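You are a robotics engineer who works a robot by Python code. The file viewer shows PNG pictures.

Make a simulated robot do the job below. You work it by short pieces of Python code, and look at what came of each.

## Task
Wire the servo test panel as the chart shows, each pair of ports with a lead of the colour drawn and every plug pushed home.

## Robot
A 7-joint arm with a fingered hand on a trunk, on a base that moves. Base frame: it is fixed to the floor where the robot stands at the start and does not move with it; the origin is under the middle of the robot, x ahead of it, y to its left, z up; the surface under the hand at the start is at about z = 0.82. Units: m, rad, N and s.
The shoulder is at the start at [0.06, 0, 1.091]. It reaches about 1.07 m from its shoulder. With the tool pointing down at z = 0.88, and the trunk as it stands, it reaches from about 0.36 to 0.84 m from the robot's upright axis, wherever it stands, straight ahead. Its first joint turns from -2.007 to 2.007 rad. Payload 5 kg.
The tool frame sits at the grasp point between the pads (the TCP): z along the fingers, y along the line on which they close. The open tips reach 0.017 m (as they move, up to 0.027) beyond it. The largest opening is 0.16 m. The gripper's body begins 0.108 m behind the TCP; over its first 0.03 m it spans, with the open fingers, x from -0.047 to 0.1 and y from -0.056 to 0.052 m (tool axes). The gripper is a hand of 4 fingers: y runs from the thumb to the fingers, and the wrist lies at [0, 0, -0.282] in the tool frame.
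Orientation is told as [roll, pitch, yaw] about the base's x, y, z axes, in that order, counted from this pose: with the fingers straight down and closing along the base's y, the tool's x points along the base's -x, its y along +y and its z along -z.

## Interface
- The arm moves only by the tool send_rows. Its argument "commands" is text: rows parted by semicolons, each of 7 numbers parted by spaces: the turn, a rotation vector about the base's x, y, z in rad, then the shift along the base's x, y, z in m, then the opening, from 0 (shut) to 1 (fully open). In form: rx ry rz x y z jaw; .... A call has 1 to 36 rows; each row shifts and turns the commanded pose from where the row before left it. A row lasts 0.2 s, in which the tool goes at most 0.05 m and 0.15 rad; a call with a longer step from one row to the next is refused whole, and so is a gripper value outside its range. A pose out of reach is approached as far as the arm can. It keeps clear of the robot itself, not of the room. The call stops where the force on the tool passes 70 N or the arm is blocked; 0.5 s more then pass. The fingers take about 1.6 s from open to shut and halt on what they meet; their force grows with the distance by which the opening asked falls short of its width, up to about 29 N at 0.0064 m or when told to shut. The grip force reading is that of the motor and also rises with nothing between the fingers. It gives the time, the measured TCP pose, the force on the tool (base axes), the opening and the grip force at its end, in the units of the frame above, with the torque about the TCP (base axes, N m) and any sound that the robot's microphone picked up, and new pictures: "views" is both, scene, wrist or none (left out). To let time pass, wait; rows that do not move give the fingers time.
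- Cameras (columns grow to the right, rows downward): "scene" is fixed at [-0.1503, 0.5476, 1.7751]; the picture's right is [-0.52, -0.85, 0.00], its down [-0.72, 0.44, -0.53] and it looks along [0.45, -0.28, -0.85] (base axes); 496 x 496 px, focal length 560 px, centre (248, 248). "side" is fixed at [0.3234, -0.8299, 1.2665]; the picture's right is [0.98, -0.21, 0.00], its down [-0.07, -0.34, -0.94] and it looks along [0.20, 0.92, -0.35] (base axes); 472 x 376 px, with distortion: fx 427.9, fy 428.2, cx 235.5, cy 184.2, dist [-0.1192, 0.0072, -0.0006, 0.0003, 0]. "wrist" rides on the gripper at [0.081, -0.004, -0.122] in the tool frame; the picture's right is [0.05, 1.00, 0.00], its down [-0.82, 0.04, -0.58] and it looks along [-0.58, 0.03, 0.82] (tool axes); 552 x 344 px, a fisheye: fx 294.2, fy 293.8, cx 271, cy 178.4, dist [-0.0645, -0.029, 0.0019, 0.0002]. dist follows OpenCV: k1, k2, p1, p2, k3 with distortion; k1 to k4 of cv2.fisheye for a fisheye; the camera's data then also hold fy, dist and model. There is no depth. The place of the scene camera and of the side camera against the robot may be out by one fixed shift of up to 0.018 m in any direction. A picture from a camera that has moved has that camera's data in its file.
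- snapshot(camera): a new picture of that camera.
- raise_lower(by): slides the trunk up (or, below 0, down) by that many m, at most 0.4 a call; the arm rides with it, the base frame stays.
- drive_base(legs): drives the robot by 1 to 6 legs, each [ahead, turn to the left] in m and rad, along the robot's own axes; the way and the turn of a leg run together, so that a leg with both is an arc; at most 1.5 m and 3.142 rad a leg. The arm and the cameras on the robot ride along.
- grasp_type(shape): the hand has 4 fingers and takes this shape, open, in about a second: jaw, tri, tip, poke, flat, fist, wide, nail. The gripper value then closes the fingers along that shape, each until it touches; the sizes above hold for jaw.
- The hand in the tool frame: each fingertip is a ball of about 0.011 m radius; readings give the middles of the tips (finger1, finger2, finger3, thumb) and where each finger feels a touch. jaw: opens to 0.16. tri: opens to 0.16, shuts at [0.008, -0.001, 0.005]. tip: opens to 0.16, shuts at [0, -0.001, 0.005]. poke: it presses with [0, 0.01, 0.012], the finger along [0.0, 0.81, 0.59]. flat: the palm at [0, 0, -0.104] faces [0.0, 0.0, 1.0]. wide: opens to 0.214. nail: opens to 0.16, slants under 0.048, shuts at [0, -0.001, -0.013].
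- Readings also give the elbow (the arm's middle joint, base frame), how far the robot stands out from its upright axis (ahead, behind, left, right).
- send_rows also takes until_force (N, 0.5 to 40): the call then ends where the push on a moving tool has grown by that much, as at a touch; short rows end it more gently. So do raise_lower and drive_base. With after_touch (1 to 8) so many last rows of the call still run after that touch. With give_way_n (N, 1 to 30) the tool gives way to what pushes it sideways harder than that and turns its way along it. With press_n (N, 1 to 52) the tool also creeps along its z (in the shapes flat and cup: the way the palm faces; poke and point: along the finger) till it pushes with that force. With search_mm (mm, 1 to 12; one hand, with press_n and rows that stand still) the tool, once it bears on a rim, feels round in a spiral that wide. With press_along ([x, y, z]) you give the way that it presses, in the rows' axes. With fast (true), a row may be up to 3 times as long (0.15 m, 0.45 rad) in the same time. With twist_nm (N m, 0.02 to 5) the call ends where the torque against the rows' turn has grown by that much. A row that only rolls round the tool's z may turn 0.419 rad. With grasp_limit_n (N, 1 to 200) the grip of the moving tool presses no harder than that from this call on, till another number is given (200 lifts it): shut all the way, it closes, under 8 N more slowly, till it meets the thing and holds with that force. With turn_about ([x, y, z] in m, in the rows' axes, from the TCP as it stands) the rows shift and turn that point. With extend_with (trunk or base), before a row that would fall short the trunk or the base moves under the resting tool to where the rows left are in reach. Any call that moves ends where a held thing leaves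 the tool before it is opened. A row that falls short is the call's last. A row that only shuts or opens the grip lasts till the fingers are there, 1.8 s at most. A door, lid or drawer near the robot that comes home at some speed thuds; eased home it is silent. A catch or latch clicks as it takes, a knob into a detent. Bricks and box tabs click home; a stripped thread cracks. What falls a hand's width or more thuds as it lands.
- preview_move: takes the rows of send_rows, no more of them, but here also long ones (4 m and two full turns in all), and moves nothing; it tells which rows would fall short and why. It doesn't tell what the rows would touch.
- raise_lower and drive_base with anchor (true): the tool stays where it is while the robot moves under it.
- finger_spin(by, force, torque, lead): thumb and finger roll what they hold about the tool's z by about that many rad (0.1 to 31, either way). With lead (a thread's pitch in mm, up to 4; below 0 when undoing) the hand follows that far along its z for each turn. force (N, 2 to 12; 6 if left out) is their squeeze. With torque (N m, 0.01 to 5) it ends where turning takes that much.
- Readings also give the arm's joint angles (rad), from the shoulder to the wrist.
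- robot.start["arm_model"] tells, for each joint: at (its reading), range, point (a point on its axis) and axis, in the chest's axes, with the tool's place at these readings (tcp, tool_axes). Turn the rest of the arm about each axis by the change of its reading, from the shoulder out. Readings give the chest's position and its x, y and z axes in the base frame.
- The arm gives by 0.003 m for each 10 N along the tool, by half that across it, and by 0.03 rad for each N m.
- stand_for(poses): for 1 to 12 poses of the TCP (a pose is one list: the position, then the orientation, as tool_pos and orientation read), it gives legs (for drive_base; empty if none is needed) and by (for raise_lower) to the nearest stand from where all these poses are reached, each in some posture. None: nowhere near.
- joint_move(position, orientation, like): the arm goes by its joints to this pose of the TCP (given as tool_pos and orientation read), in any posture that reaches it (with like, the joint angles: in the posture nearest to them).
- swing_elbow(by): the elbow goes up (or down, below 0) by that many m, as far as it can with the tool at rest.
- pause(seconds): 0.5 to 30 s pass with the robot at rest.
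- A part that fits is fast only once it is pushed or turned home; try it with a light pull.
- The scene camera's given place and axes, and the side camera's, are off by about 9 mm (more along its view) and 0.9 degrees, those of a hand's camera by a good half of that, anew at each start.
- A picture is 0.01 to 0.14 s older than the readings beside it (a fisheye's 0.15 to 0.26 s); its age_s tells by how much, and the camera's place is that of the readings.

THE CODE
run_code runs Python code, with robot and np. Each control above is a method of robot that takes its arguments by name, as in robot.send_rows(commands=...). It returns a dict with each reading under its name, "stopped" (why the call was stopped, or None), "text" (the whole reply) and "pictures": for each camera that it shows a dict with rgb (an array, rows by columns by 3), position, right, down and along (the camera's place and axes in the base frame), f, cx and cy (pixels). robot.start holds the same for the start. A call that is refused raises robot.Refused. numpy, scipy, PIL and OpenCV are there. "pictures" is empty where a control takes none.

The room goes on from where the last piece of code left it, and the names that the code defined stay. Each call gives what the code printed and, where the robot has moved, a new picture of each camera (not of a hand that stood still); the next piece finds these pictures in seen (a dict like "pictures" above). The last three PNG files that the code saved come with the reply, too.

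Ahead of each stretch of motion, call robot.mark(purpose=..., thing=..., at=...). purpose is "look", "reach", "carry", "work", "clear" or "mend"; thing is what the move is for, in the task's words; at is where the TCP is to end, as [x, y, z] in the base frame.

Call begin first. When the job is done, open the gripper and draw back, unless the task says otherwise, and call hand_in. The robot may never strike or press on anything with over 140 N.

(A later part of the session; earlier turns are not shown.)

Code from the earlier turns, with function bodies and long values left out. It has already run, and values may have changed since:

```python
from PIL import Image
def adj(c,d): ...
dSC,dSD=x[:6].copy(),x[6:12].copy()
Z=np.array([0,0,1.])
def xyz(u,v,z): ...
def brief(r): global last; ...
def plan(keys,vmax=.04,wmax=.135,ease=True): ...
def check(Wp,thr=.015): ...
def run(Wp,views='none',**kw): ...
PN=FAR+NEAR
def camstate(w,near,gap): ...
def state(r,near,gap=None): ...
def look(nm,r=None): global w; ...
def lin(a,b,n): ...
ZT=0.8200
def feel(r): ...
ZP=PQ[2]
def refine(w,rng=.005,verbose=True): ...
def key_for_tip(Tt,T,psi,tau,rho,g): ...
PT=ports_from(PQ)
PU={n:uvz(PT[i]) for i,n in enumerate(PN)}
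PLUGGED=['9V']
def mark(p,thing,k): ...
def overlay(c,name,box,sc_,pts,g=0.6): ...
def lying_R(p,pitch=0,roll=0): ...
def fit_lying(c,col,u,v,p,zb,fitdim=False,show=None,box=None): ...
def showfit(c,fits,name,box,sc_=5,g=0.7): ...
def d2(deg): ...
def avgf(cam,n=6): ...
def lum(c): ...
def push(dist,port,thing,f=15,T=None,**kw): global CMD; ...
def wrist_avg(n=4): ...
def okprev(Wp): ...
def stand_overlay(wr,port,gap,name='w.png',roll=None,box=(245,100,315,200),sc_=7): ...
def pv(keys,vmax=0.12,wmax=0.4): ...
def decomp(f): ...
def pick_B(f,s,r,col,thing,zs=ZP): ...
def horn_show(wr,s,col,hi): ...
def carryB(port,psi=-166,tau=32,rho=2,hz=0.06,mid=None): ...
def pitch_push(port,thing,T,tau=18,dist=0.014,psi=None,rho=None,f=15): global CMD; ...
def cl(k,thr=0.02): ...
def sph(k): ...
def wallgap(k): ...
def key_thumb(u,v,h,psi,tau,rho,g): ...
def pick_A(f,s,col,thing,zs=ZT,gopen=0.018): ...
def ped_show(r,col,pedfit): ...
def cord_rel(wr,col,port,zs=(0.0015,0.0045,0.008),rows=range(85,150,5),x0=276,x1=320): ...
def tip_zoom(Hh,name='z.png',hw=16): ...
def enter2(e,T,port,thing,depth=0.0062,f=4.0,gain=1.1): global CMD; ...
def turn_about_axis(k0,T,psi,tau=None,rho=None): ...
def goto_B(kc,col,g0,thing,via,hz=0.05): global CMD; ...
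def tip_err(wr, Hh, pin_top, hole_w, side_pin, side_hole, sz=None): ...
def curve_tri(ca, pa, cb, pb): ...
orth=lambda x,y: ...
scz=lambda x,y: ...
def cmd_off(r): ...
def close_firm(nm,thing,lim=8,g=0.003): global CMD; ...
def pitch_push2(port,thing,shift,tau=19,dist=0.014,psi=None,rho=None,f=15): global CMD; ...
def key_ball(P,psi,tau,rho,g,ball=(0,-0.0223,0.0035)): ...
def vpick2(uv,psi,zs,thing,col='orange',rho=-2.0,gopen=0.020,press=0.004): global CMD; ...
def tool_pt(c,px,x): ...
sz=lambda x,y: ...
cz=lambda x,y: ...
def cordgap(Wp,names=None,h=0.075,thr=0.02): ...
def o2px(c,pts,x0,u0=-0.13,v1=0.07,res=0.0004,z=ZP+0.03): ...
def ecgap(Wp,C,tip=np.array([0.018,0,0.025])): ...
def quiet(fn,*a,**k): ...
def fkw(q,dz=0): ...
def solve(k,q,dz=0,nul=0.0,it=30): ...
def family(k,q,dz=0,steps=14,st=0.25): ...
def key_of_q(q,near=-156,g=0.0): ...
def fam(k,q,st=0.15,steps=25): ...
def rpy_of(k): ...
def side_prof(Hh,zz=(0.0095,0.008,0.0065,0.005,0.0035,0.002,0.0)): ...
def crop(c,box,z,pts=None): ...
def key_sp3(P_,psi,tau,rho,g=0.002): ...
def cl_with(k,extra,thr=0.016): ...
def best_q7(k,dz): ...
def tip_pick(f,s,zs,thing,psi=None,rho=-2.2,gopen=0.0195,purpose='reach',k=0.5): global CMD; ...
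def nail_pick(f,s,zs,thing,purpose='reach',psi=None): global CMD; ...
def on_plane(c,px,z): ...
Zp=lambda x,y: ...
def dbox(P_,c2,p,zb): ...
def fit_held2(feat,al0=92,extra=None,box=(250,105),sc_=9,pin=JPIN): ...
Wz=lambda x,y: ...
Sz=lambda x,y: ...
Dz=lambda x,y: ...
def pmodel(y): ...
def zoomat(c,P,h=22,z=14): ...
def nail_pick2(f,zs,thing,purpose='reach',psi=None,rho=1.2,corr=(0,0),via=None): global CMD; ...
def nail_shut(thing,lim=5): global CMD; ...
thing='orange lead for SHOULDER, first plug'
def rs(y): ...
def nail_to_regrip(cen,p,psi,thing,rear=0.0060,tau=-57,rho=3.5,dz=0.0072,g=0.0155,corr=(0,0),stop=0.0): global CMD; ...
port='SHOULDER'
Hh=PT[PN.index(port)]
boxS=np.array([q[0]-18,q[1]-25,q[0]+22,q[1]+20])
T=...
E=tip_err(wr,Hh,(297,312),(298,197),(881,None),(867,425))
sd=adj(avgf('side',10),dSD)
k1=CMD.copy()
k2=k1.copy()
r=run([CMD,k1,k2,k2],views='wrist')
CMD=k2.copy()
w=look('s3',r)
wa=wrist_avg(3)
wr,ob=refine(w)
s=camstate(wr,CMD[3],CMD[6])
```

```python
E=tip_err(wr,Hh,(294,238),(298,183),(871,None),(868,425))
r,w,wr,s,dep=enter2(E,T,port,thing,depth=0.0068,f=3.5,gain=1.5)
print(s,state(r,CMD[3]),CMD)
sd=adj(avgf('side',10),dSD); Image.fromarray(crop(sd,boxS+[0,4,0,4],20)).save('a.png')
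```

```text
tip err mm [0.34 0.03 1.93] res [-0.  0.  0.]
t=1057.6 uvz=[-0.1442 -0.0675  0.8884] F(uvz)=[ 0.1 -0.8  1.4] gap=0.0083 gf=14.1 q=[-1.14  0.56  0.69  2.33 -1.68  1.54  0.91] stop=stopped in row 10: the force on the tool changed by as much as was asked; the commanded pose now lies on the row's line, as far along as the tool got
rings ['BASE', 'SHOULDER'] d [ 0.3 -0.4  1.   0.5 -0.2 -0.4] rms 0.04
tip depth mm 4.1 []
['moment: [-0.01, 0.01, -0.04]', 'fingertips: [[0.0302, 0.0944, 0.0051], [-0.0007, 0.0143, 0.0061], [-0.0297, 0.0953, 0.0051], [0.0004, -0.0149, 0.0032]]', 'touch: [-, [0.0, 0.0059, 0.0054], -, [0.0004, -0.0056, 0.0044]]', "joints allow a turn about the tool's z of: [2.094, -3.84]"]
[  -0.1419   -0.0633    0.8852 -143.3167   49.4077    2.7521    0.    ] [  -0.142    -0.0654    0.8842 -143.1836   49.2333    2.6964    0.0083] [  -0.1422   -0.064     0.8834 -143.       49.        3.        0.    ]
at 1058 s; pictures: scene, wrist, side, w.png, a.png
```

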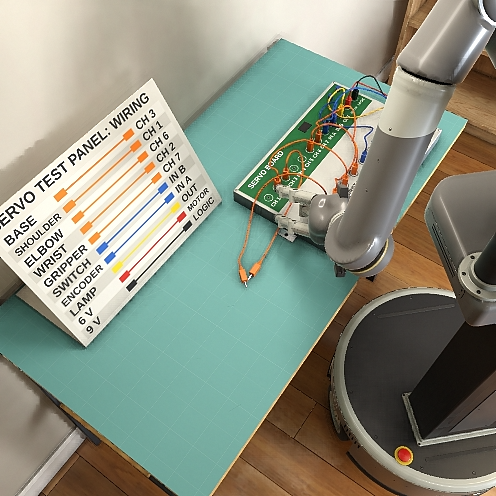

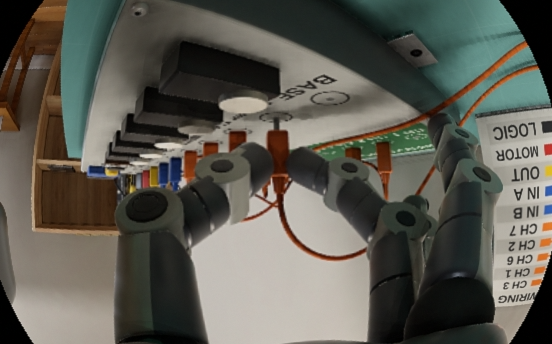

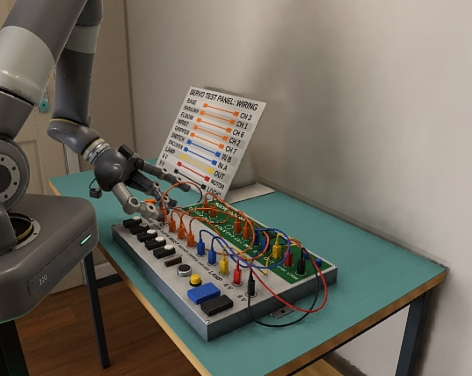

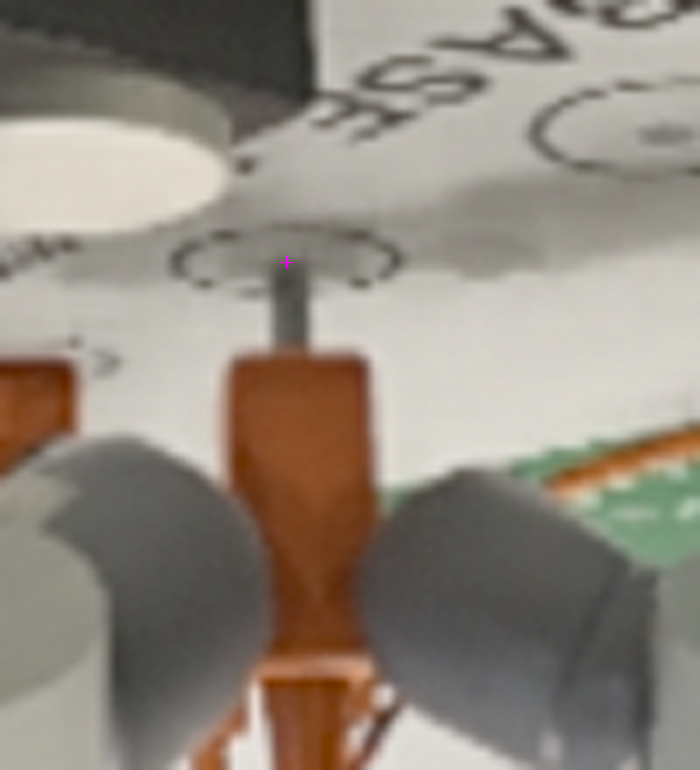

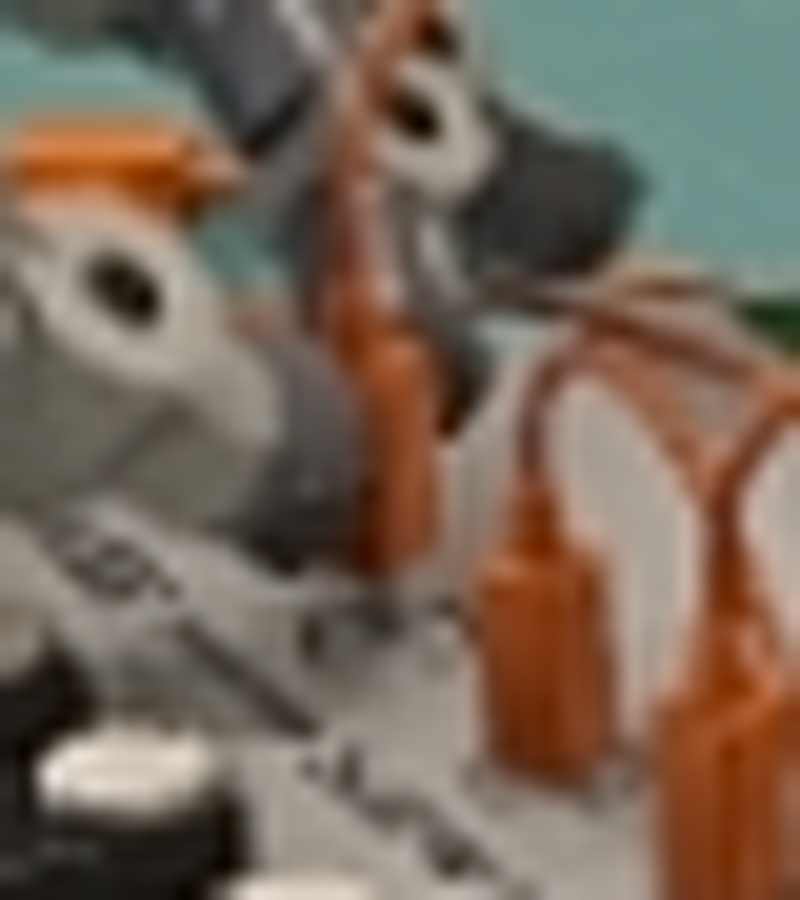

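```python
CMD[:3]+=cmd_off(r)
ka=CMD.copy(); ka[2]+=0.0006; kb=ka.copy(); kb[6]=0.017
hu=PU[port][:2]
kc=np.r_[hu+0.0005*d2(-143)+0.0003*d2(-53),ZP+0.0272,-143,22,3,0.017]
Wp=[CMD,ka,kb]+list(lin(kb,kc,5))[1:]+[kc]
print(cl(kc,0.012))
if okprev(Wp):
    mark('reach',thing,kc)
    r=run(Wp,views='wrist'); CMD=kc.copy(); feel(r)
    w=look('s4',r); wr,ob=refine(w); s=camstate(wr,CMD[3],CMD[6]); print(s,state(r,CMD[3]),CMD,hu)
    overlay(wr,'w.png',(235,90,335,200),7,[Hh],0.6)
    sd=adj(avgf('side',10),dSD); Image.fromarray(crop(sd,boxS+[0,4,0,4],20)).save('a.png')
```

```text
{}
every row is in reach
t=1059.9 uvz=[-0.1375 -0.0614  0.8882] F(uvz)=[ 0.1 -0.1  0.2] gap=0.0188 gf=0.0 q=[-0.6   0.32  0.92  2.39 -1.23  0.94  0.61] stop=None
['moment: [-0.02, -0.01, -0.03]', 'fingertips: [[0.0293, 0.1249, -0.015], [-0.0005, 0.0187, 0.0053], [-0.0303, 0.1251, -0.015], [-0.0005, -0.0211, 0.0032]]', "joints allow a turn about the tool's z of: [2.443, -3.665]"]
rings ['CH1', 'CH2', 'CH4', 'BASE', 'SHOULDER'] d [-1.9 -2.7 -0.1 -3.7 -7.4  1.7] rms 0.28
[  -0.1356   -0.0602    0.8856 -143.054    22.795     2.7989    0.017 ] [  -0.1372   -0.0606    0.8831 -143.2635   22.3163    2.8096    0.0188] [  -0.1362   -0.0604    0.8837 -143.       22.        3.        0.017 ] [-0.136  -0.0598]
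at 1060 s; pictures: scene, wrist, side, w.png, a.png
```

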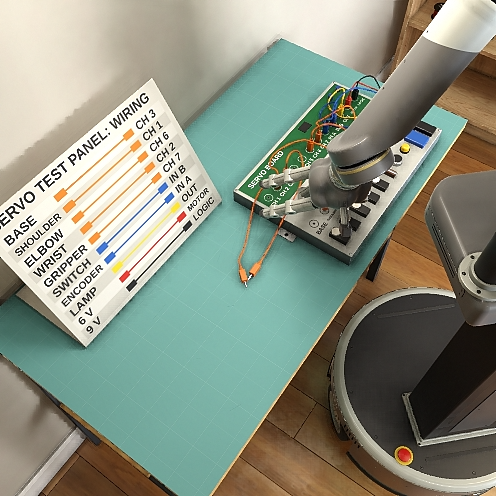

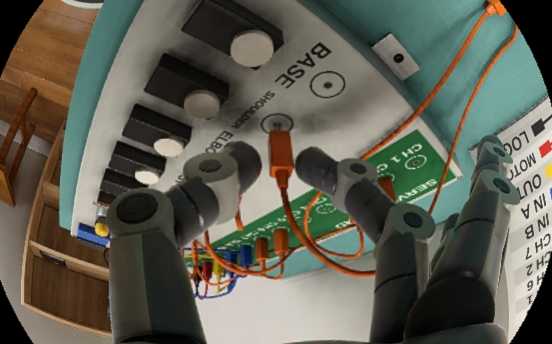

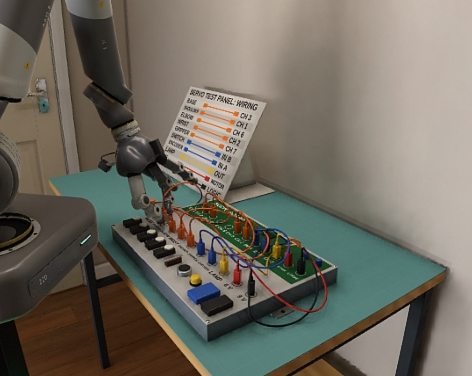

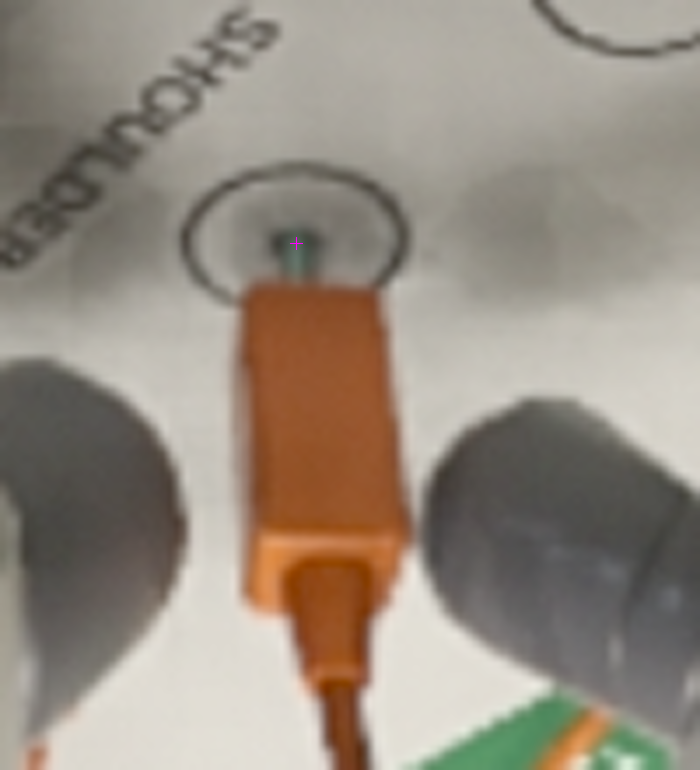

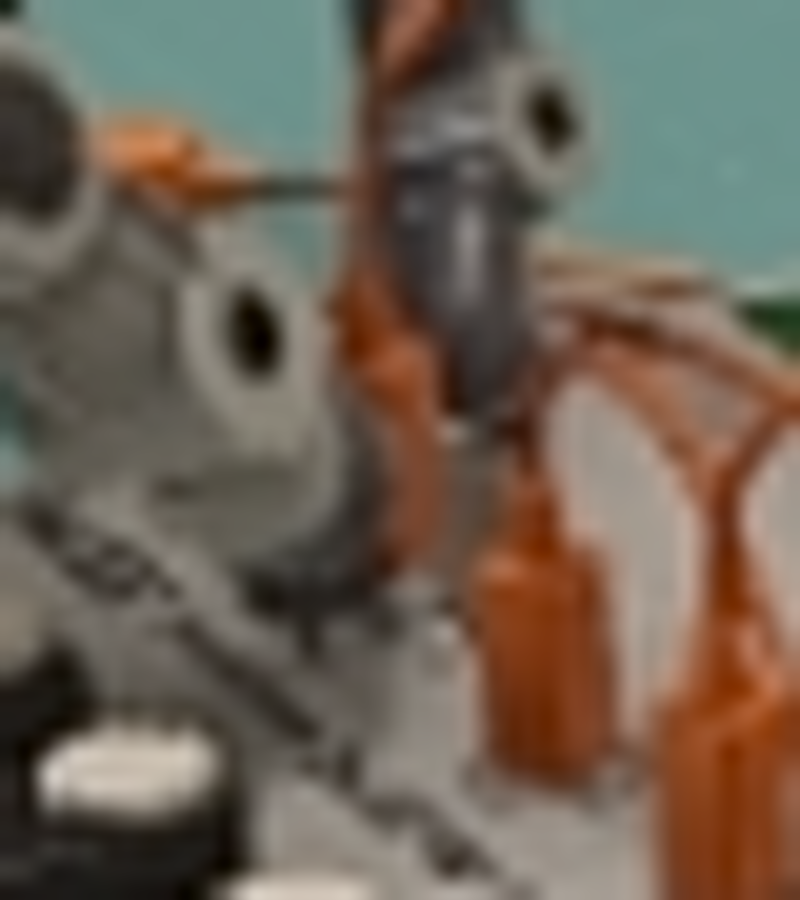

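```python
k=CMD.copy(); k[2]-=0.0005; k[6]=0.0
mark('work',thing,k)
r=run([CMD,k,k,k],grasp_limit_n=18,views='none'); CMD=k.copy(); feel(r)
tl=[l for l in r['text'].split('\n') if l.startswith('touch')]
if 0.005<r['finger_gap']<0.0125:
    out=push(0.014,port,thing,15,None,grasp_limit_n=18); stand_overlay(out[2],port,0.001,'t.png')
```

```text
t=1061.6 uvz=[-0.1361 -0.0609  0.8888] F(uvz)=[-0.8  0.7  0. ] gap=0.0093 gf=17.7 q=[-0.61  0.32  0.92  2.39 -1.23  0.94  0.61] stop=None
['moment: [0.01, 0.0, 0.03]', 'fingertips: [[0.0304, 0.1035, 0.0001], [-0.0002, 0.0132, 0.0051], [-0.0298, 0.1039, -0.0002], [-0.0002, -0.0161, 0.0026]]', 'touch: [-, [0.0005, 0.006, 0.0049], -, [0.0002, -0.0063, 0.0038]]', "joints allow a turn about the tool's z of: [2.443, -3.665]"]
t=1063.9 uvz=[-0.1353 -0.06    0.8789] F(uvz)=[ 3.   0.  13.9] gap=0.0099 gf=18.2 q=[-0.63  0.35  0.89  2.39 -1.28  0.94  0.66] stop=None
['moment: [-0.03, -0.02, -0.04]', 'fingertips: [[0.0309, 0.0978, 0.004], [-0.0002, 0.0132, 0.0051], [-0.0301, 0.0941, 0.0043], [0.0, -0.0148, 0.0036]]', 'touch: [-, [-0.0006, 0.0058, 0.0049], -, [-0.0002, -0.0059, 0.0036]]', "joints allow a turn about the tool's z of: [2.443, -3.665]"]
rings ['CH1', 'CH2', 'CH4', 'BASE'] d [-0.2 -1.4  1.   0.3 -1.4 -2. ] rms 0.12
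['heard: snap'] pinch h mm 17.8 cmd-act -5.1 tip depth None
at 1064 s; pictures: scene, wrist, side, w.png, t.png
```

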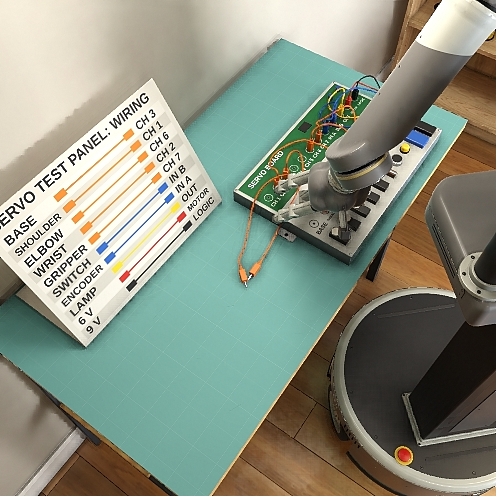

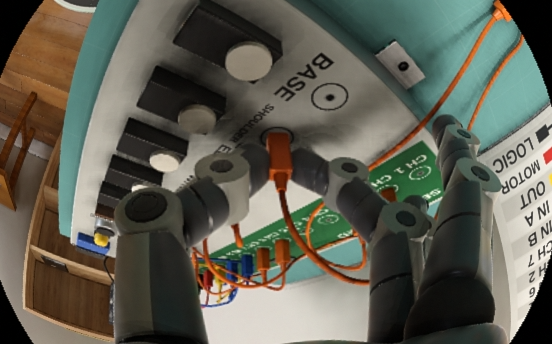

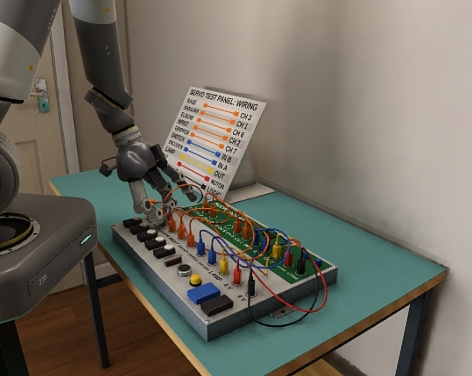

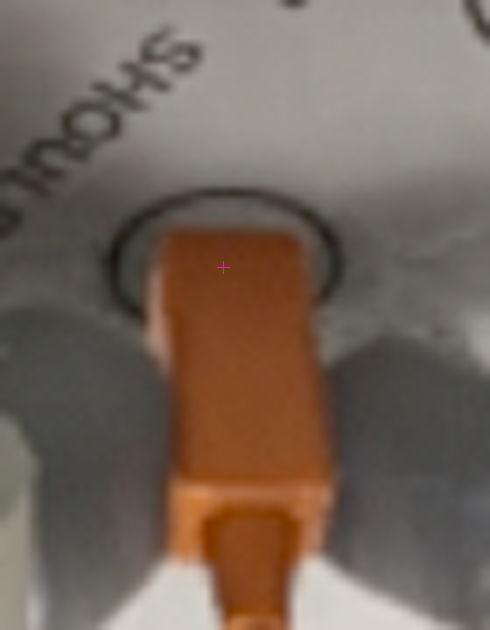

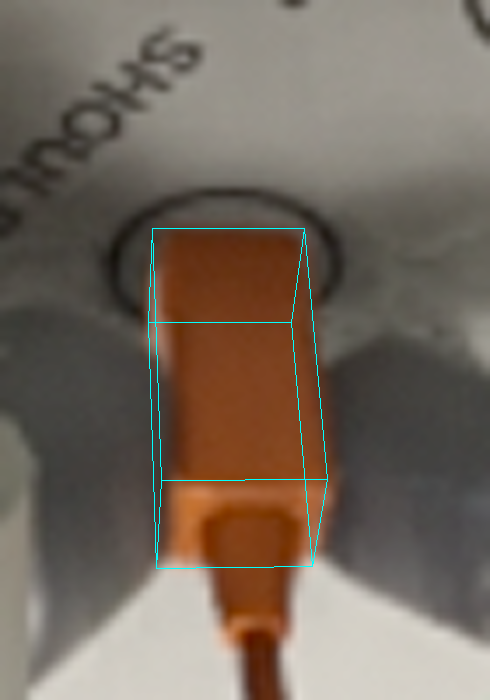

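```python
PLUGGED.append('SHOULDER') if isinstance(PLUGGED,list) else PLUGGED.add('SHOULDER')
sd=adj(avgf('side',10),dSD); sc=adj(avgf('scene',6),dSC)
Image.fromarray(crop(sd,(125,150,235,250),9)).save('a.png'); Image.fromarray(crop(sc,(230,140,370,290),6)).save('b.png')
Image.fromarray(crop(wrist_avg(3),(250,0,550,340),3)).save('c.png')
```

```text
at 1064 s; pictures: a.png, b.png, c.png
```

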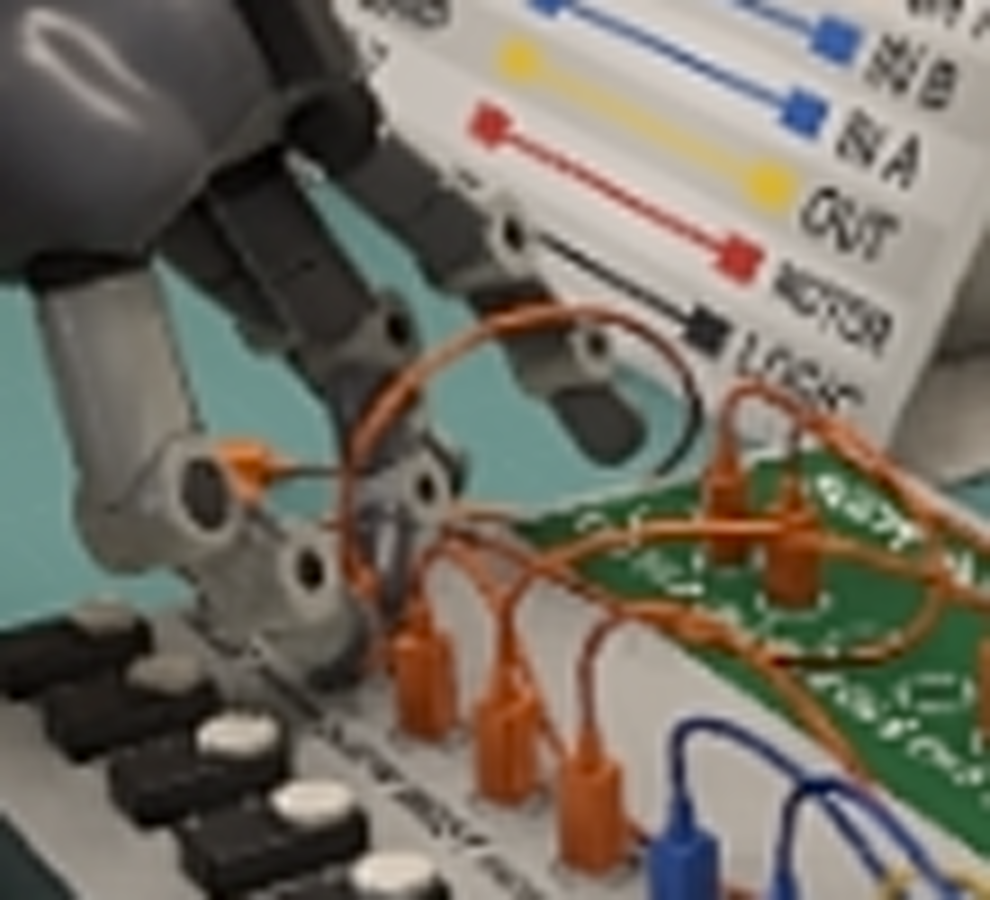

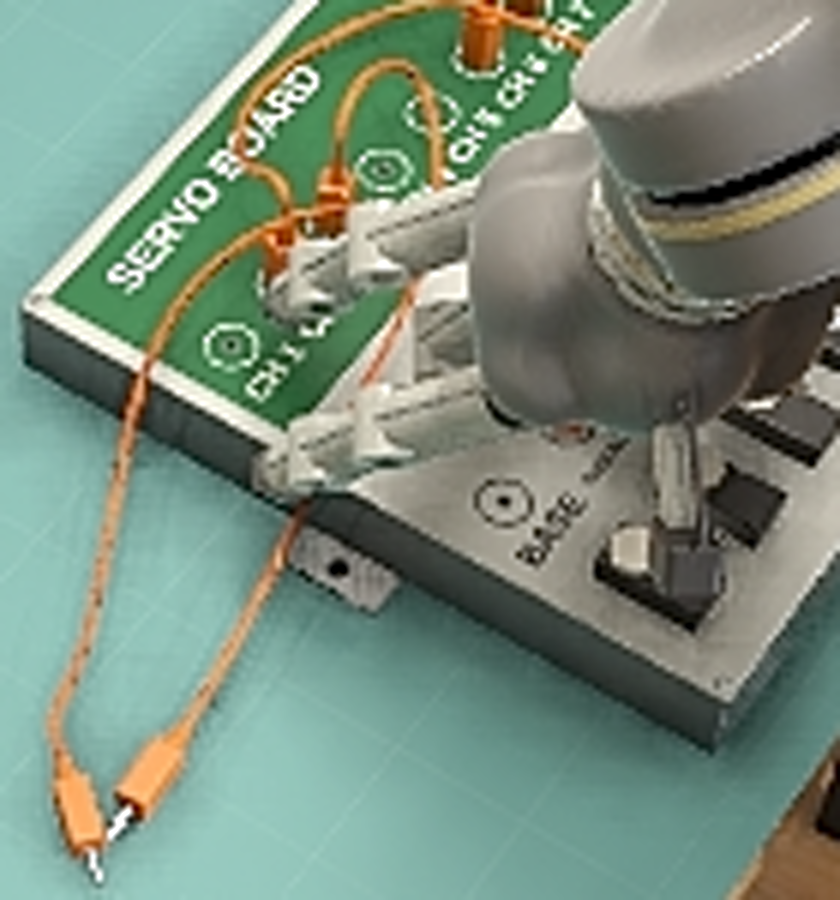

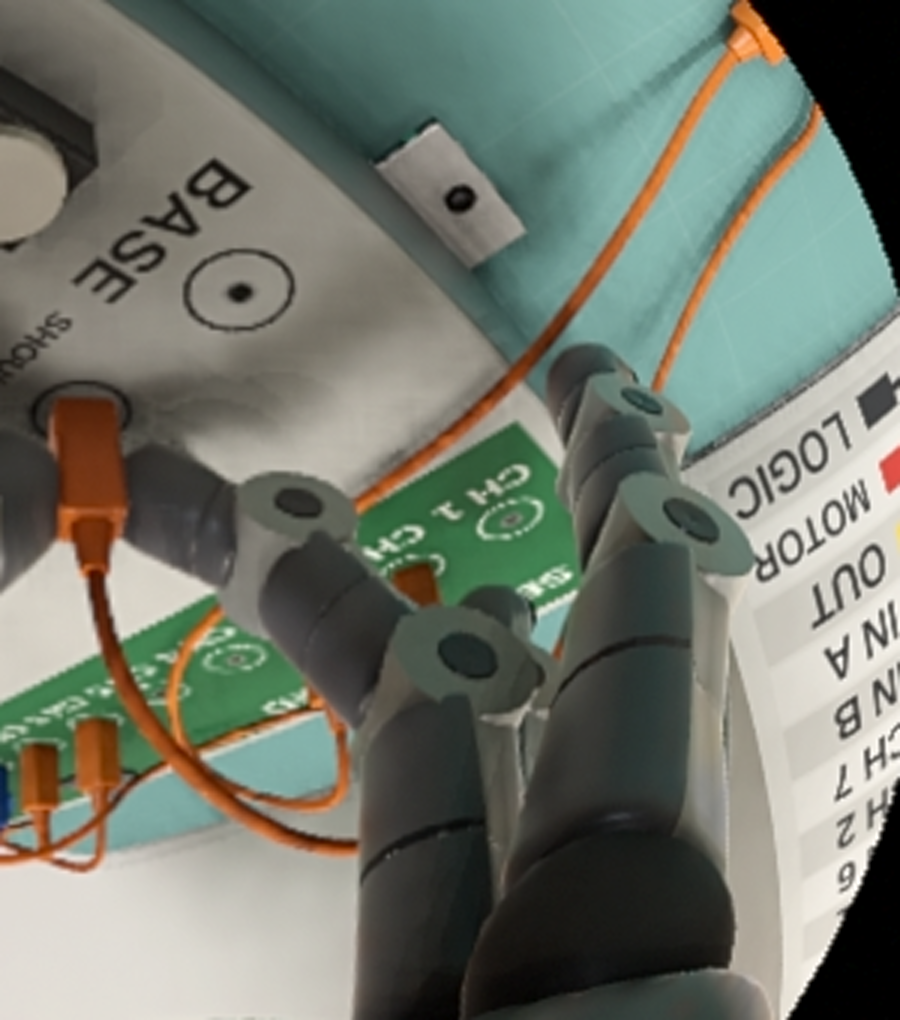

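```python
ka=CMD.copy(); ka[2]+=0.0042; kb=ka.copy(); kb[6]=0.022
kc=kb.copy(); kc[:2]+=0.016*d2(-143); kc[2]+=0.016
kd=np.array([-0.185,-0.078,ZP+0.070,-146,12,2,0.022])
Wp=[CMD,ka,kb]+list(plan([kb,kc,kd],vmax=0.018))[1:]
check(Wp,0.008)
if okprev(Wp):
    mark('clear',thing,kd)
    r=run(Wp,views='wrist'); CMD=kd.copy(); feel(r)
    sd=adj(avgf('side',8),dSD); sc=adj(avgf('scene',6),dSC)
    Image.fromarray(crop(sd,(110,150,235,250),8)).save('a.png'); Image.fromarray(crop(sc,(220,140,370,300),6)).save('b.png')
```

```text
rows 8 tight: {'fing/panel': (4, 0), 'fing/SHOULDER': (-4, 0), 'thumb/panel': (2, 0), 'thumb/SHOULDER': (-2, 0), 'sp1/panel': (4, 0)}
every row is in reach
t=1066.7 uvz=[-0.1865 -0.0779  0.9303] F(uvz)=[-0.1  0.8 -0.6] gap=0.0231 gf=0.1 q=[-0.45  0.23  1.08  2.29 -0.84  0.96  0.3 ] stop=None
['moment: [-0.02, 0.02, 0.02]', 'fingertips: [[0.0303, 0.1256, -0.0152], [0.0004, 0.0215, 0.006], [-0.0302, 0.1251, -0.0142], [-0.0005, -0.0237, 0.0037]]', "joints allow a turn about the tool's z of: [2.793, -3.491]"]
at 1067 s; pictures: scene, wrist, side, a.png, b.png
```

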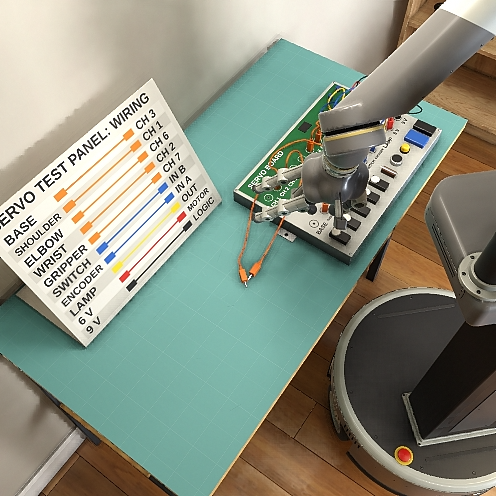

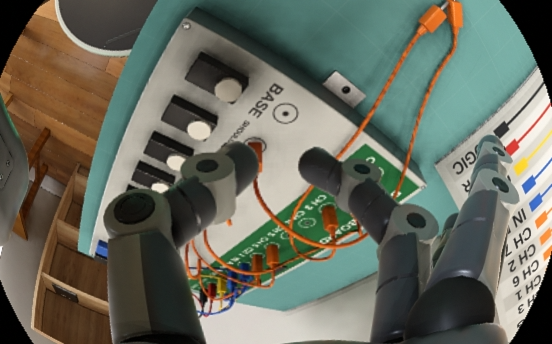

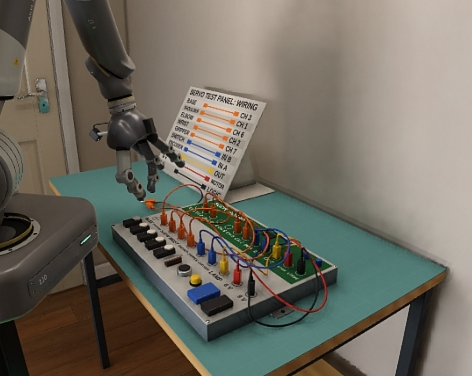

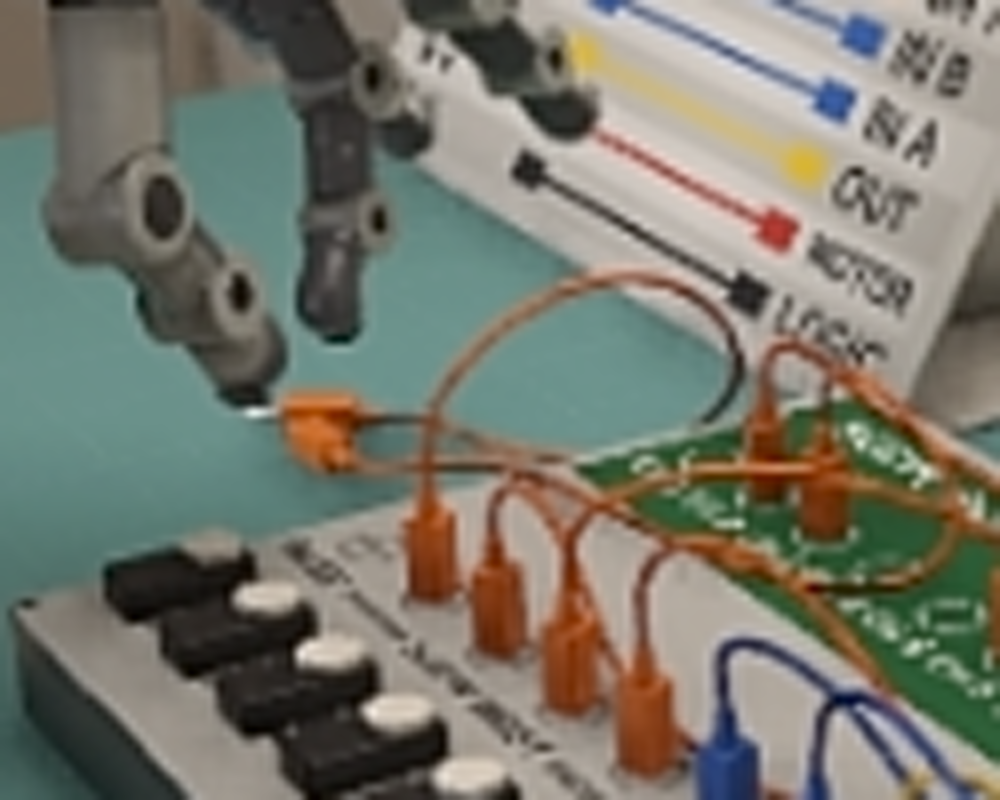

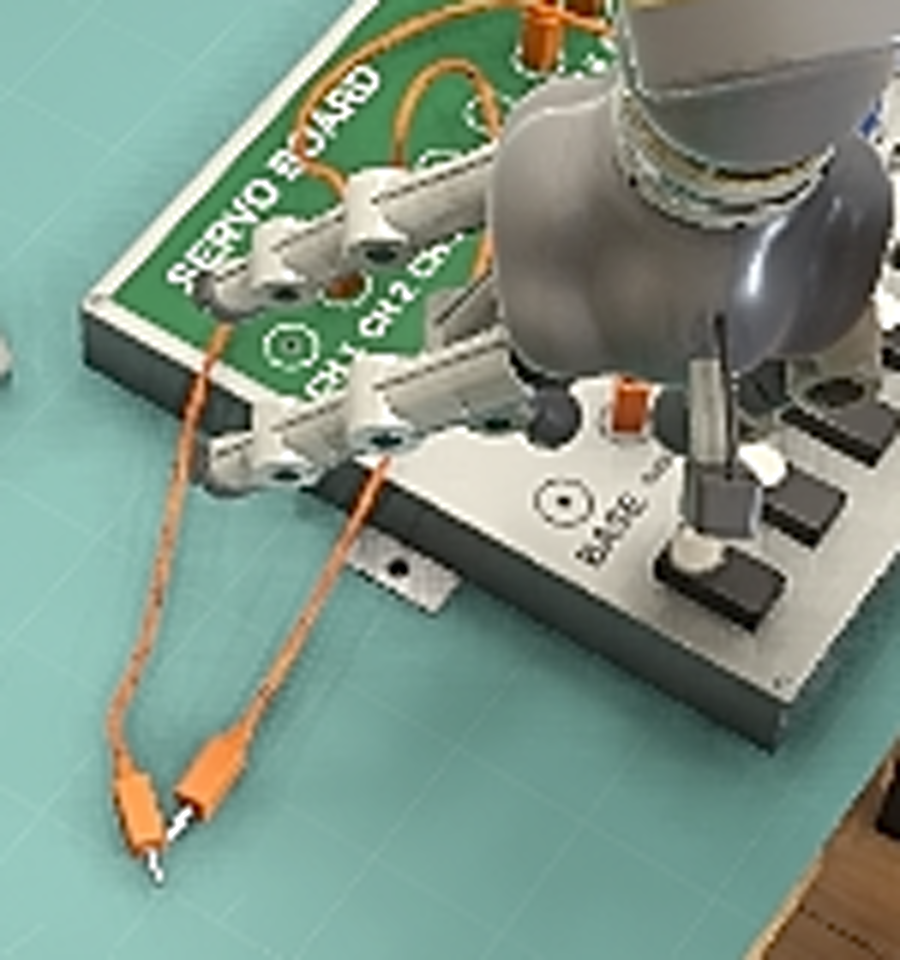

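```python
def Tof(al,n=0.002,rear=0.006):
    a=np.radians(al); ax=np.array([np.sin(a),0,np.cos(a)]); up=np.array([np.cos(a),0,-np.sin(a)])
    return ax*(0.0375-rear)-up*n
for port_ in ('CH1',):
  Hh=PT[PN.index(port_)]
  for psi in (-120,-140,-155,-170,-185):
    for al in (38,55):
        k=key_for_tip(Tof(al),Hh-0.006*Z,psi,al-3,3,0.0); print(port_,psi,al,cl(k,0.010),end=' '); cordgap([k],h=0.06,thr=0.008)
    kk=np.r_[PU[port_][:2],ZP+0.0175,psi,24,3,0.0]; ko=kk.copy(); ko[6]=0.022; print('   push',cl(kk,0.01),cl(ko,0.01))
for psi in (-130,-140,-150,-160):
    for tau in (-52,-57,-62):
        k=np.r_[-0.313,-0.008,ZT+0.0185,psi,tau,6,0.015]; print(psi,tau,cl(k,0.015))
```

```text
CH1 -120 38 {'thumb/CH2': 1} cords: {'thumb/CH2': (6, 0)}
CH1 -120 55 {'thumb/CH2': 1} cords: {'thumb/CH2': (7, 0)}
   push {'fing/panel': 9, 'thumb/panel': 7, 'thumb/CH2': 2, 'thd/CH2': 5} {'fing/panel': 9, 'thumb/panel': 7, 'thumb/CH2': -2, 'thd/CH2': 7}
CH1 -140 38 {'thumb/CH2': 6} cords: {}
CH1 -140 55 {'thumb/CH2': 7} cords: {}
   push {'fing/panel': 9, 'thumb/panel': 7, 'thumb/CH2': 6} {'fing/panel': 9, 'thumb/panel': 7, 'thumb/CH2': 5}
CH1 -155 38 {} cords: {}
CH1 -155 55 {} cords: {}
   push {'fing/panel': 9, 'thumb/panel': 7} {'fing/panel': 9, 'thumb/panel': 7}
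CH1 -170 38 {} cords: {}
CH1 -170 55 {} cords: {}
   push {'fing/panel': 9, 'thumb/panel': 7} {'fing/panel': 9, 'thumb/panel': 7, 'sp1/chart': 1}
CH1 -185 38 {} cords: {}
CH1 -185 55 {} cords: {}
   push {'fing/panel': 9, 'thumb/panel': 7} {'fing/panel': 9, 'thumb/panel': 7, 'sp1/chart': 7}
-130 -52 {'fing/table': 9, 'thumb/table': 5, 'sp3/table': 7}
-130 -57 {'fing/table': 9, 'thumb/table': 5, 'thd/table': 14, 'sp3/table': 4, 'sp3d/table': 13, 'palm/panel': 12, 'box/panel': 10}
-130 -62 {'fing/table': 9, 'thumb/table': 5, 'thd/table': 12, 'sp3/table': 2, 'sp3d/table': 9, 'palm/panel': 0, 'box/panel': 6}
-140 -52 {'fing/table': 9, 'thumb/table': 5, 'sp3/table': 7, 'box/panel': 11}
-140 -57 {'fing/table': 9, 'thumb/table': 5, 'thd/table': 14, 'sp3/table': 4, 'sp3d/table': 13, 'palm/panel': 9, 'palm/CH2': 12, 'box/panel': 0}
-140 -62 {'fing/table': 9, 'thumb/table': 5, 'thd/table': 12, 'sp3/table': 2, 'sp3d/table': 9, 'palm/panel': -3, 'palm/CH2': 4, 'box/panel': -10}
-150 -52 {'fing/table': 9, 'thumb/table': 5, 'sp3/table': 7, 'palm/CH2': 12, 'box/panel': 10}
-150 -57 {'fing/table': 9, 'thumb/table': 5, 'thd/table': 14, 'sp3/table': 4, 'sp3d/table': 13, 'palm/panel': 9, 'palm/CH2': 1, 'box/panel': -1}
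-150 -62 {'fing/table': 9, 'thumb/table': 5, 'thd/table': 12, 'sp3/table': 2, 'sp3d/table': 9, 'palm/panel': -3, 'palm/CH2': -10, 'box/panel': -13}
-160 -52 {'fing/table': 9, 'thumb/table': 5, 'sp3/table': 7, 'palm/CH2': 11, 'box/panel': 10}
-160 -57 {'fing/table': 9, 'thumb/table': 5, 'thd/table': 14, 'sp3/table': 4, 'sp3d/table': 13, 'palm/panel': 9, 'palm/CH2': -2, 'box/panel': -1}
-160 -62 {'fing/table': 9, 'thumb/table': 5, 'thd/table': 12, 'sp3/table': 2, 'sp3d/table': 9, 'palm/panel': -3, 'palm/CH2': -14, 'palm/CH3': 15, 'box/panel': -13, 'wr/CH2': 14, 'wr/CH3': 12}
at 1067 s; pictures: none, as the robot has not moved
```

```python
thing='orange lead for BASE, loose plug'
kh=np.array([-0.3165,-0.0125,ZT+0.048,-177,0,-2,0.0195])
ks=[CMD,np.array([-0.262,-0.045,ZP+0.058,-163,4,0,0.0205]),kh]
Wp=list(plan(ks,vmax=0.025)); check(Wp,0.012)
if okprev(Wp):
    mark('reach',thing,kh)
    r=run(Wp+[kh],views='wrist',grasp_limit_n=17); CMD=kh.copy(); feel(r)
    w=look('hovX',r); s=camstate(w,CMD[3],CMD[6]); print(s,CMD); fits=[]
    for nm,(u,v,p) in dict(YA=(-0.342,0.003,-132),XB=(-0.3207,-0.0122,-177)).items():
        f,er=fit_lying(w,'orange',u,v,p,ZT); print(nm,f,er); fits.append((xyz(f[0],f[1],ZT+0.006),lying_R(f[2]))); globals()['f'+nm]=f
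    showfit(w,fits,'a.png',(200,50,380,200),6)
```

```text
rows 9 tight: {}
every row is in reach
t=1069.1 uvz=[-0.3157 -0.0119  0.8728] F(uvz)=[-0.4 -0.9  0.1] gap=0.0199 gf=0.2 q=[-0.8   0.68  0.84  1.86 -0.89  1.07  0.79] stop=None
['moment: [-0.02, -0.01, 0.04]', 'fingertips: [[0.0288, 0.1231, -0.0132], [-0.0001, 0.02, 0.0056], [-0.0302, 0.1251, -0.0142], [-0.0005, -0.0237, 0.0037]]', "joints allow a turn about the tool's z of: [2.967, -3.84]"]
[  -0.3163   -0.0114    0.8678 -177.1509    0.138    -2.5218    0.0195] [  -0.3165   -0.0125    0.868  -177.        0.       -2.        0.0195]
YA [  -0.3466   -0.0028 -129.0464    0.024     0.012 ] 0.09386432183558303
XB [  -0.321    -0.0135 -176.742     0.024     0.012 ] 0.11511690393834409
at 1069 s; pictures: scene, wrist, side, a.png
```

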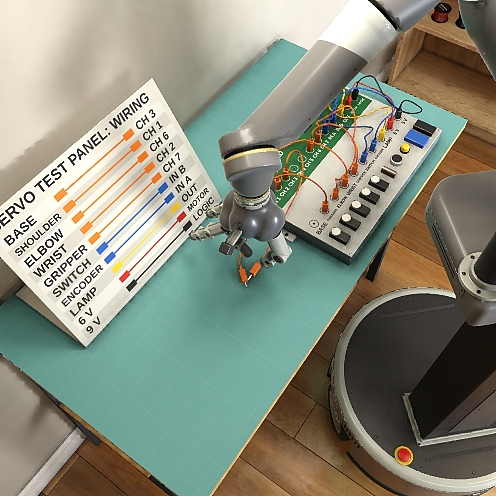

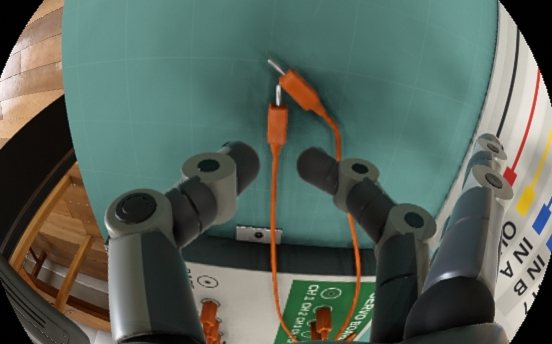

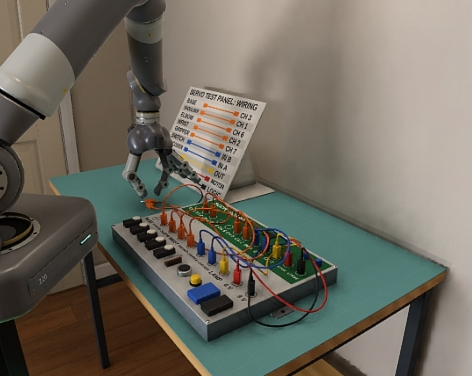

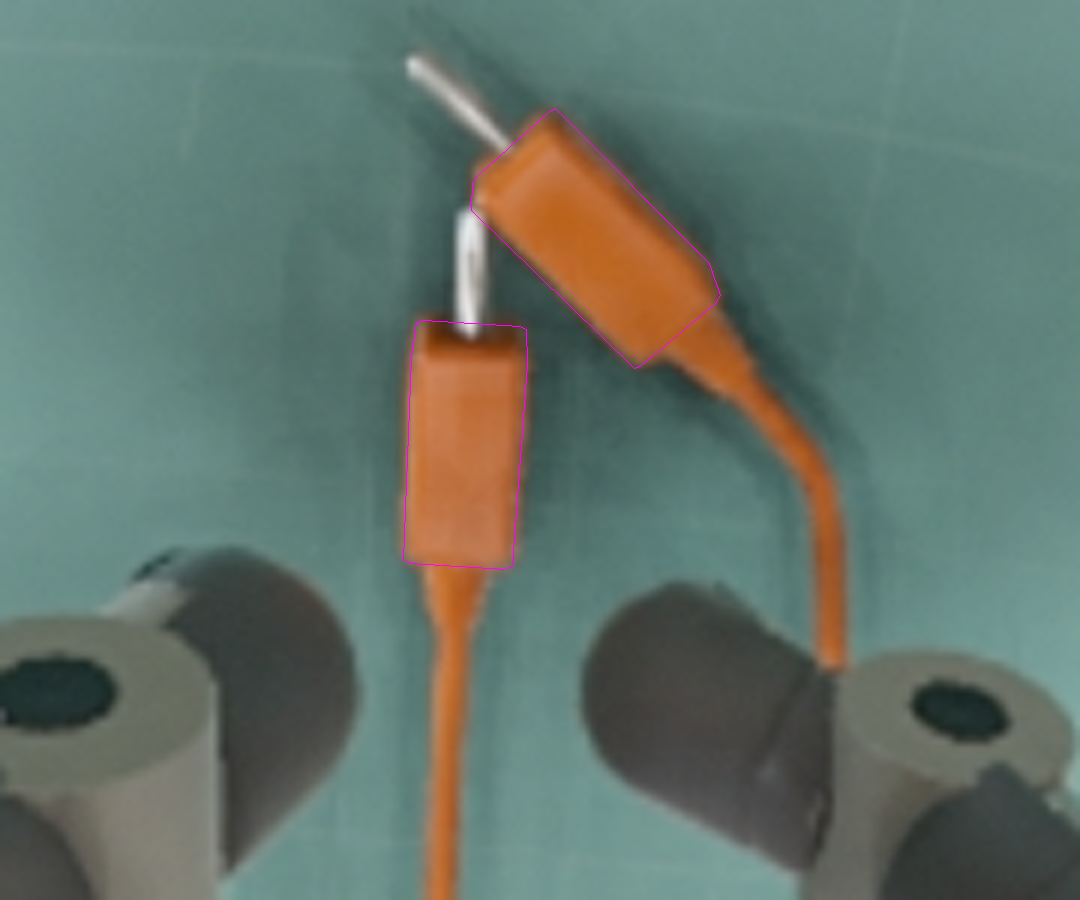

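```python
k1=np.array([-0.3178,-0.0140,ZT+0.0158,-177,0,-2,0.0195])
k2=np.array([-0.3172,-0.034,ZT+0.0158,-170,0,-2,0.0165]); k3=np.array([-0.3135,-0.058,ZT+0.0158,-160,0,-2,0.0155]); k4=np.array([-0.3075,-0.0765,ZT+0.0158,-153,0,-2,0.0155])
Wa=list(plan([CMD,k1],vmax=0.012)); Wb=list(plan([k1,k2,k3,k4],vmax=0.011))
if okprev(Wa+Wb[1:]):
    mark('reach',thing,k1); r=run(Wa); CMD=k1.copy(); feel(r)
    mark('carry',thing,k4); r=run(Wb+[k4],views='wrist'); CMD=k4.copy(); feel(r)
    w=look('slid',r); s=camstate(w,CMD[3],CMD[6]); print(s)
    Image.fromarray(crop(w,(130,40,430,300),3)).save('a.png')
```

```text
every row is in reach
t=1070.4 uvz=[-0.3173 -0.0141  0.8421] F(uvz)=[-0.4 -0.2 -0.1] gap=0.0197 gf=0.1 q=[-0.83  0.74  0.81  1.87 -0.93  1.01  0.86] stop=None
['moment: [-0.02, -0.03, 0.01]', 'fingertips: [[0.0288, 0.1231, -0.0132], [-0.0001, 0.02, 0.0056], [-0.0302, 0.1251, -0.0142], [-0.0005, -0.0237, 0.0037]]', "joints allow a turn about the tool's z of: [2.967, -4.014]"]
t=1072.4 uvz=[-0.3066 -0.0768  0.8396] F(uvz)=[ 0.7 -0.5 -0.2] gap=0.0161 gf=0.0 q=[-0.79  0.68  0.9   2.05 -0.98  0.95  0.62] stop=None
['moment: [0.01, -0.03, 0.0]', 'fingertips: [[0.0288, 0.1231, -0.0132], [-0.0005, 0.019, 0.0064], [-0.0305, 0.1221, -0.0115], [-0.0001, -0.021, 0.0042]]', "joints allow a turn about the tool's z of: [3.142, -3.665]"]
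[  -0.3081   -0.0762    0.8343 -153.3089    0.1878   -2.1365    0.0155]
at 1072 s; pictures: scene, wrist, side, a.png
```

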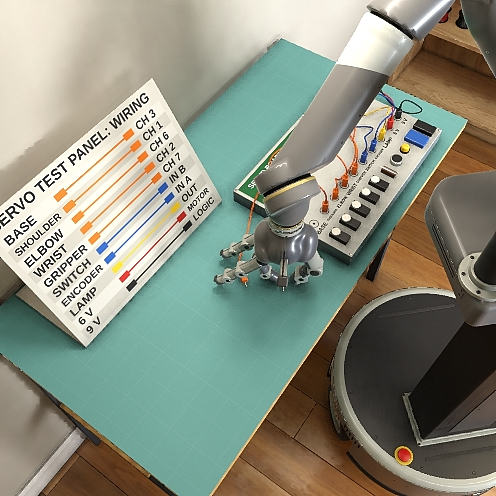

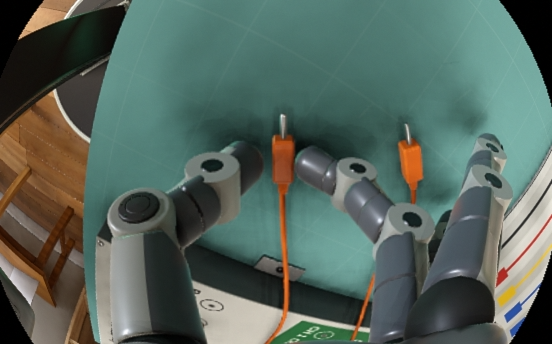

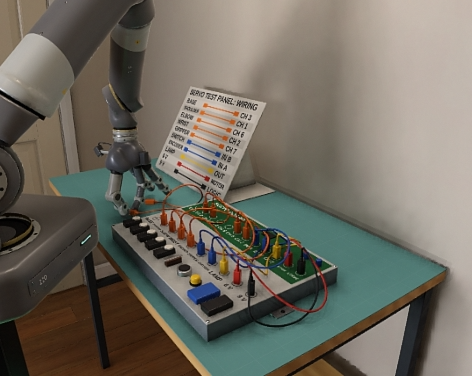

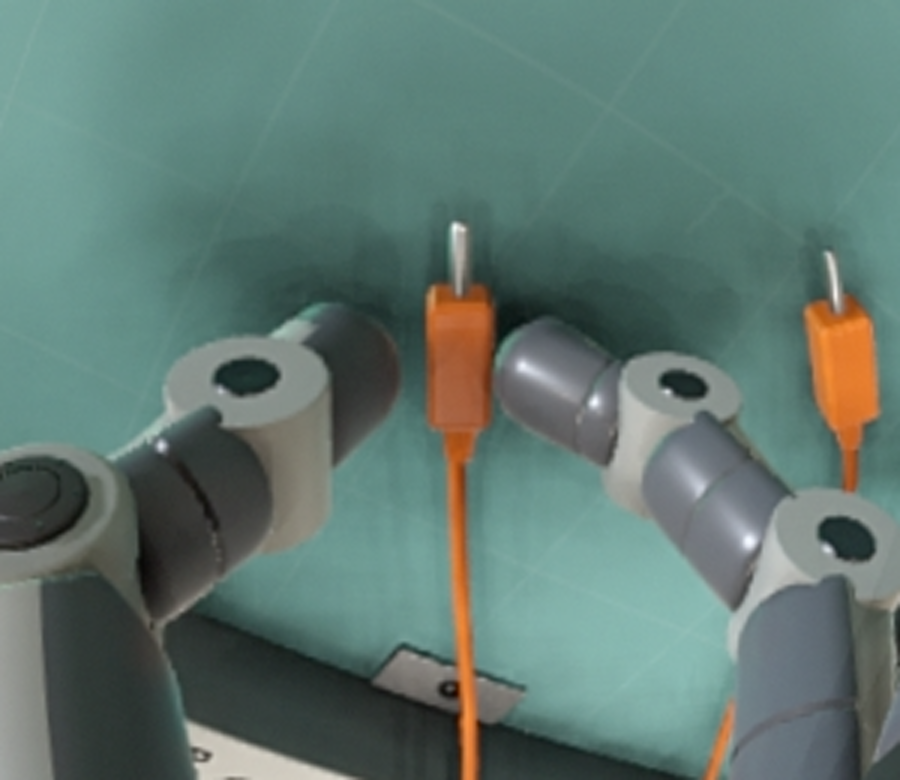

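```python
f,er=fit_lying(w,'orange',-0.3466,-0.0028,-140,ZT); print(f,er); fYA=f
thing='orange lead for CH 1, second plug'
k1=CMD.copy(); k1[6]=0.022; k1[2]+=0.004; k1[:2]+=0.001*d2(CMD[3]-90)
k2=k1.copy(); k2[2]=ZT+0.036; k2[:2]+=[-0.003,0.008]; k2[6]=0.03
kh=np.r_[fYA[:2]-0.004*d2(fYA[2])+[0.004,-0.008],ZT+0.058,fYA[2],0,0,0.05]
Wp=[CMD]+list(plan([k1,k2,kh],vmax=0.02)); check(Wp,0.008)
ko=kh.copy(); ko[6]=0.16; print(cl(ko,0.02))
if okprev(Wp):
    mark('reach',thing,kh)
    r=run(Wp); CMD=kh.copy(); r=robot.grasp_type(shape='nail'); brief(r); CMD[6]=0.16
    w=look('hovY'); s=camstate(w,CMD[3],CMD[6]); print(s,CMD); fits=[]
    for nm,(u,v,p) in dict(YA=fYA[:3],XB=(-0.31,-0.078,-153)).items():
        f,er=fit_lying(w,'orange',u,v,p,ZT); print(nm,f,er); fits.append((xyz(f[0],f[1],ZT+0.006),lying_R(f[2]))); globals()['f'+nm]=f
    showfit(w,fits,'a.png',(130,50,380,300),4)
```

```text
[  -0.3479   -0.0055 -128.8427    0.024     0.012 ] 0.10530698234807014
rows 8 tight: {'fing/table': (5, 0), 'thumb/table': (6, 0)}
{}
every row is in reach
t=1074.5 uvz=[-0.3412 -0.0097  0.8841] F(uvz)=[-0.1 -0.1  1.1] gap=0.0478 gf=0.1 q=[-0.78  0.75  0.96  1.83 -1.05  1.15  0.06] stop=None
t=1075.4 uvz=[-0.3412 -0.0095  0.8843] F(uvz)=[-0.3  0.3 -1.3] gap=0.1600 gf=0.0 q=[-0.78  0.75  0.96  1.83 -1.05  1.15  0.06] stop=None
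[  -0.3417   -0.0096    0.878  -128.9197    0.0218   -0.357     0.16  ] [  -0.3414   -0.0103    0.878  -128.8427    0.        0.        0.16  ]
YA [  -0.3473   -0.0035 -129.8971    0.024     0.012 ] 0.08977186647869795
XB [  -0.3059   -0.0726 -146.5017    0.024     0.012 ] 0.09395237218122378
at 1075 s; pictures: scene, wrist, side, a.png
```

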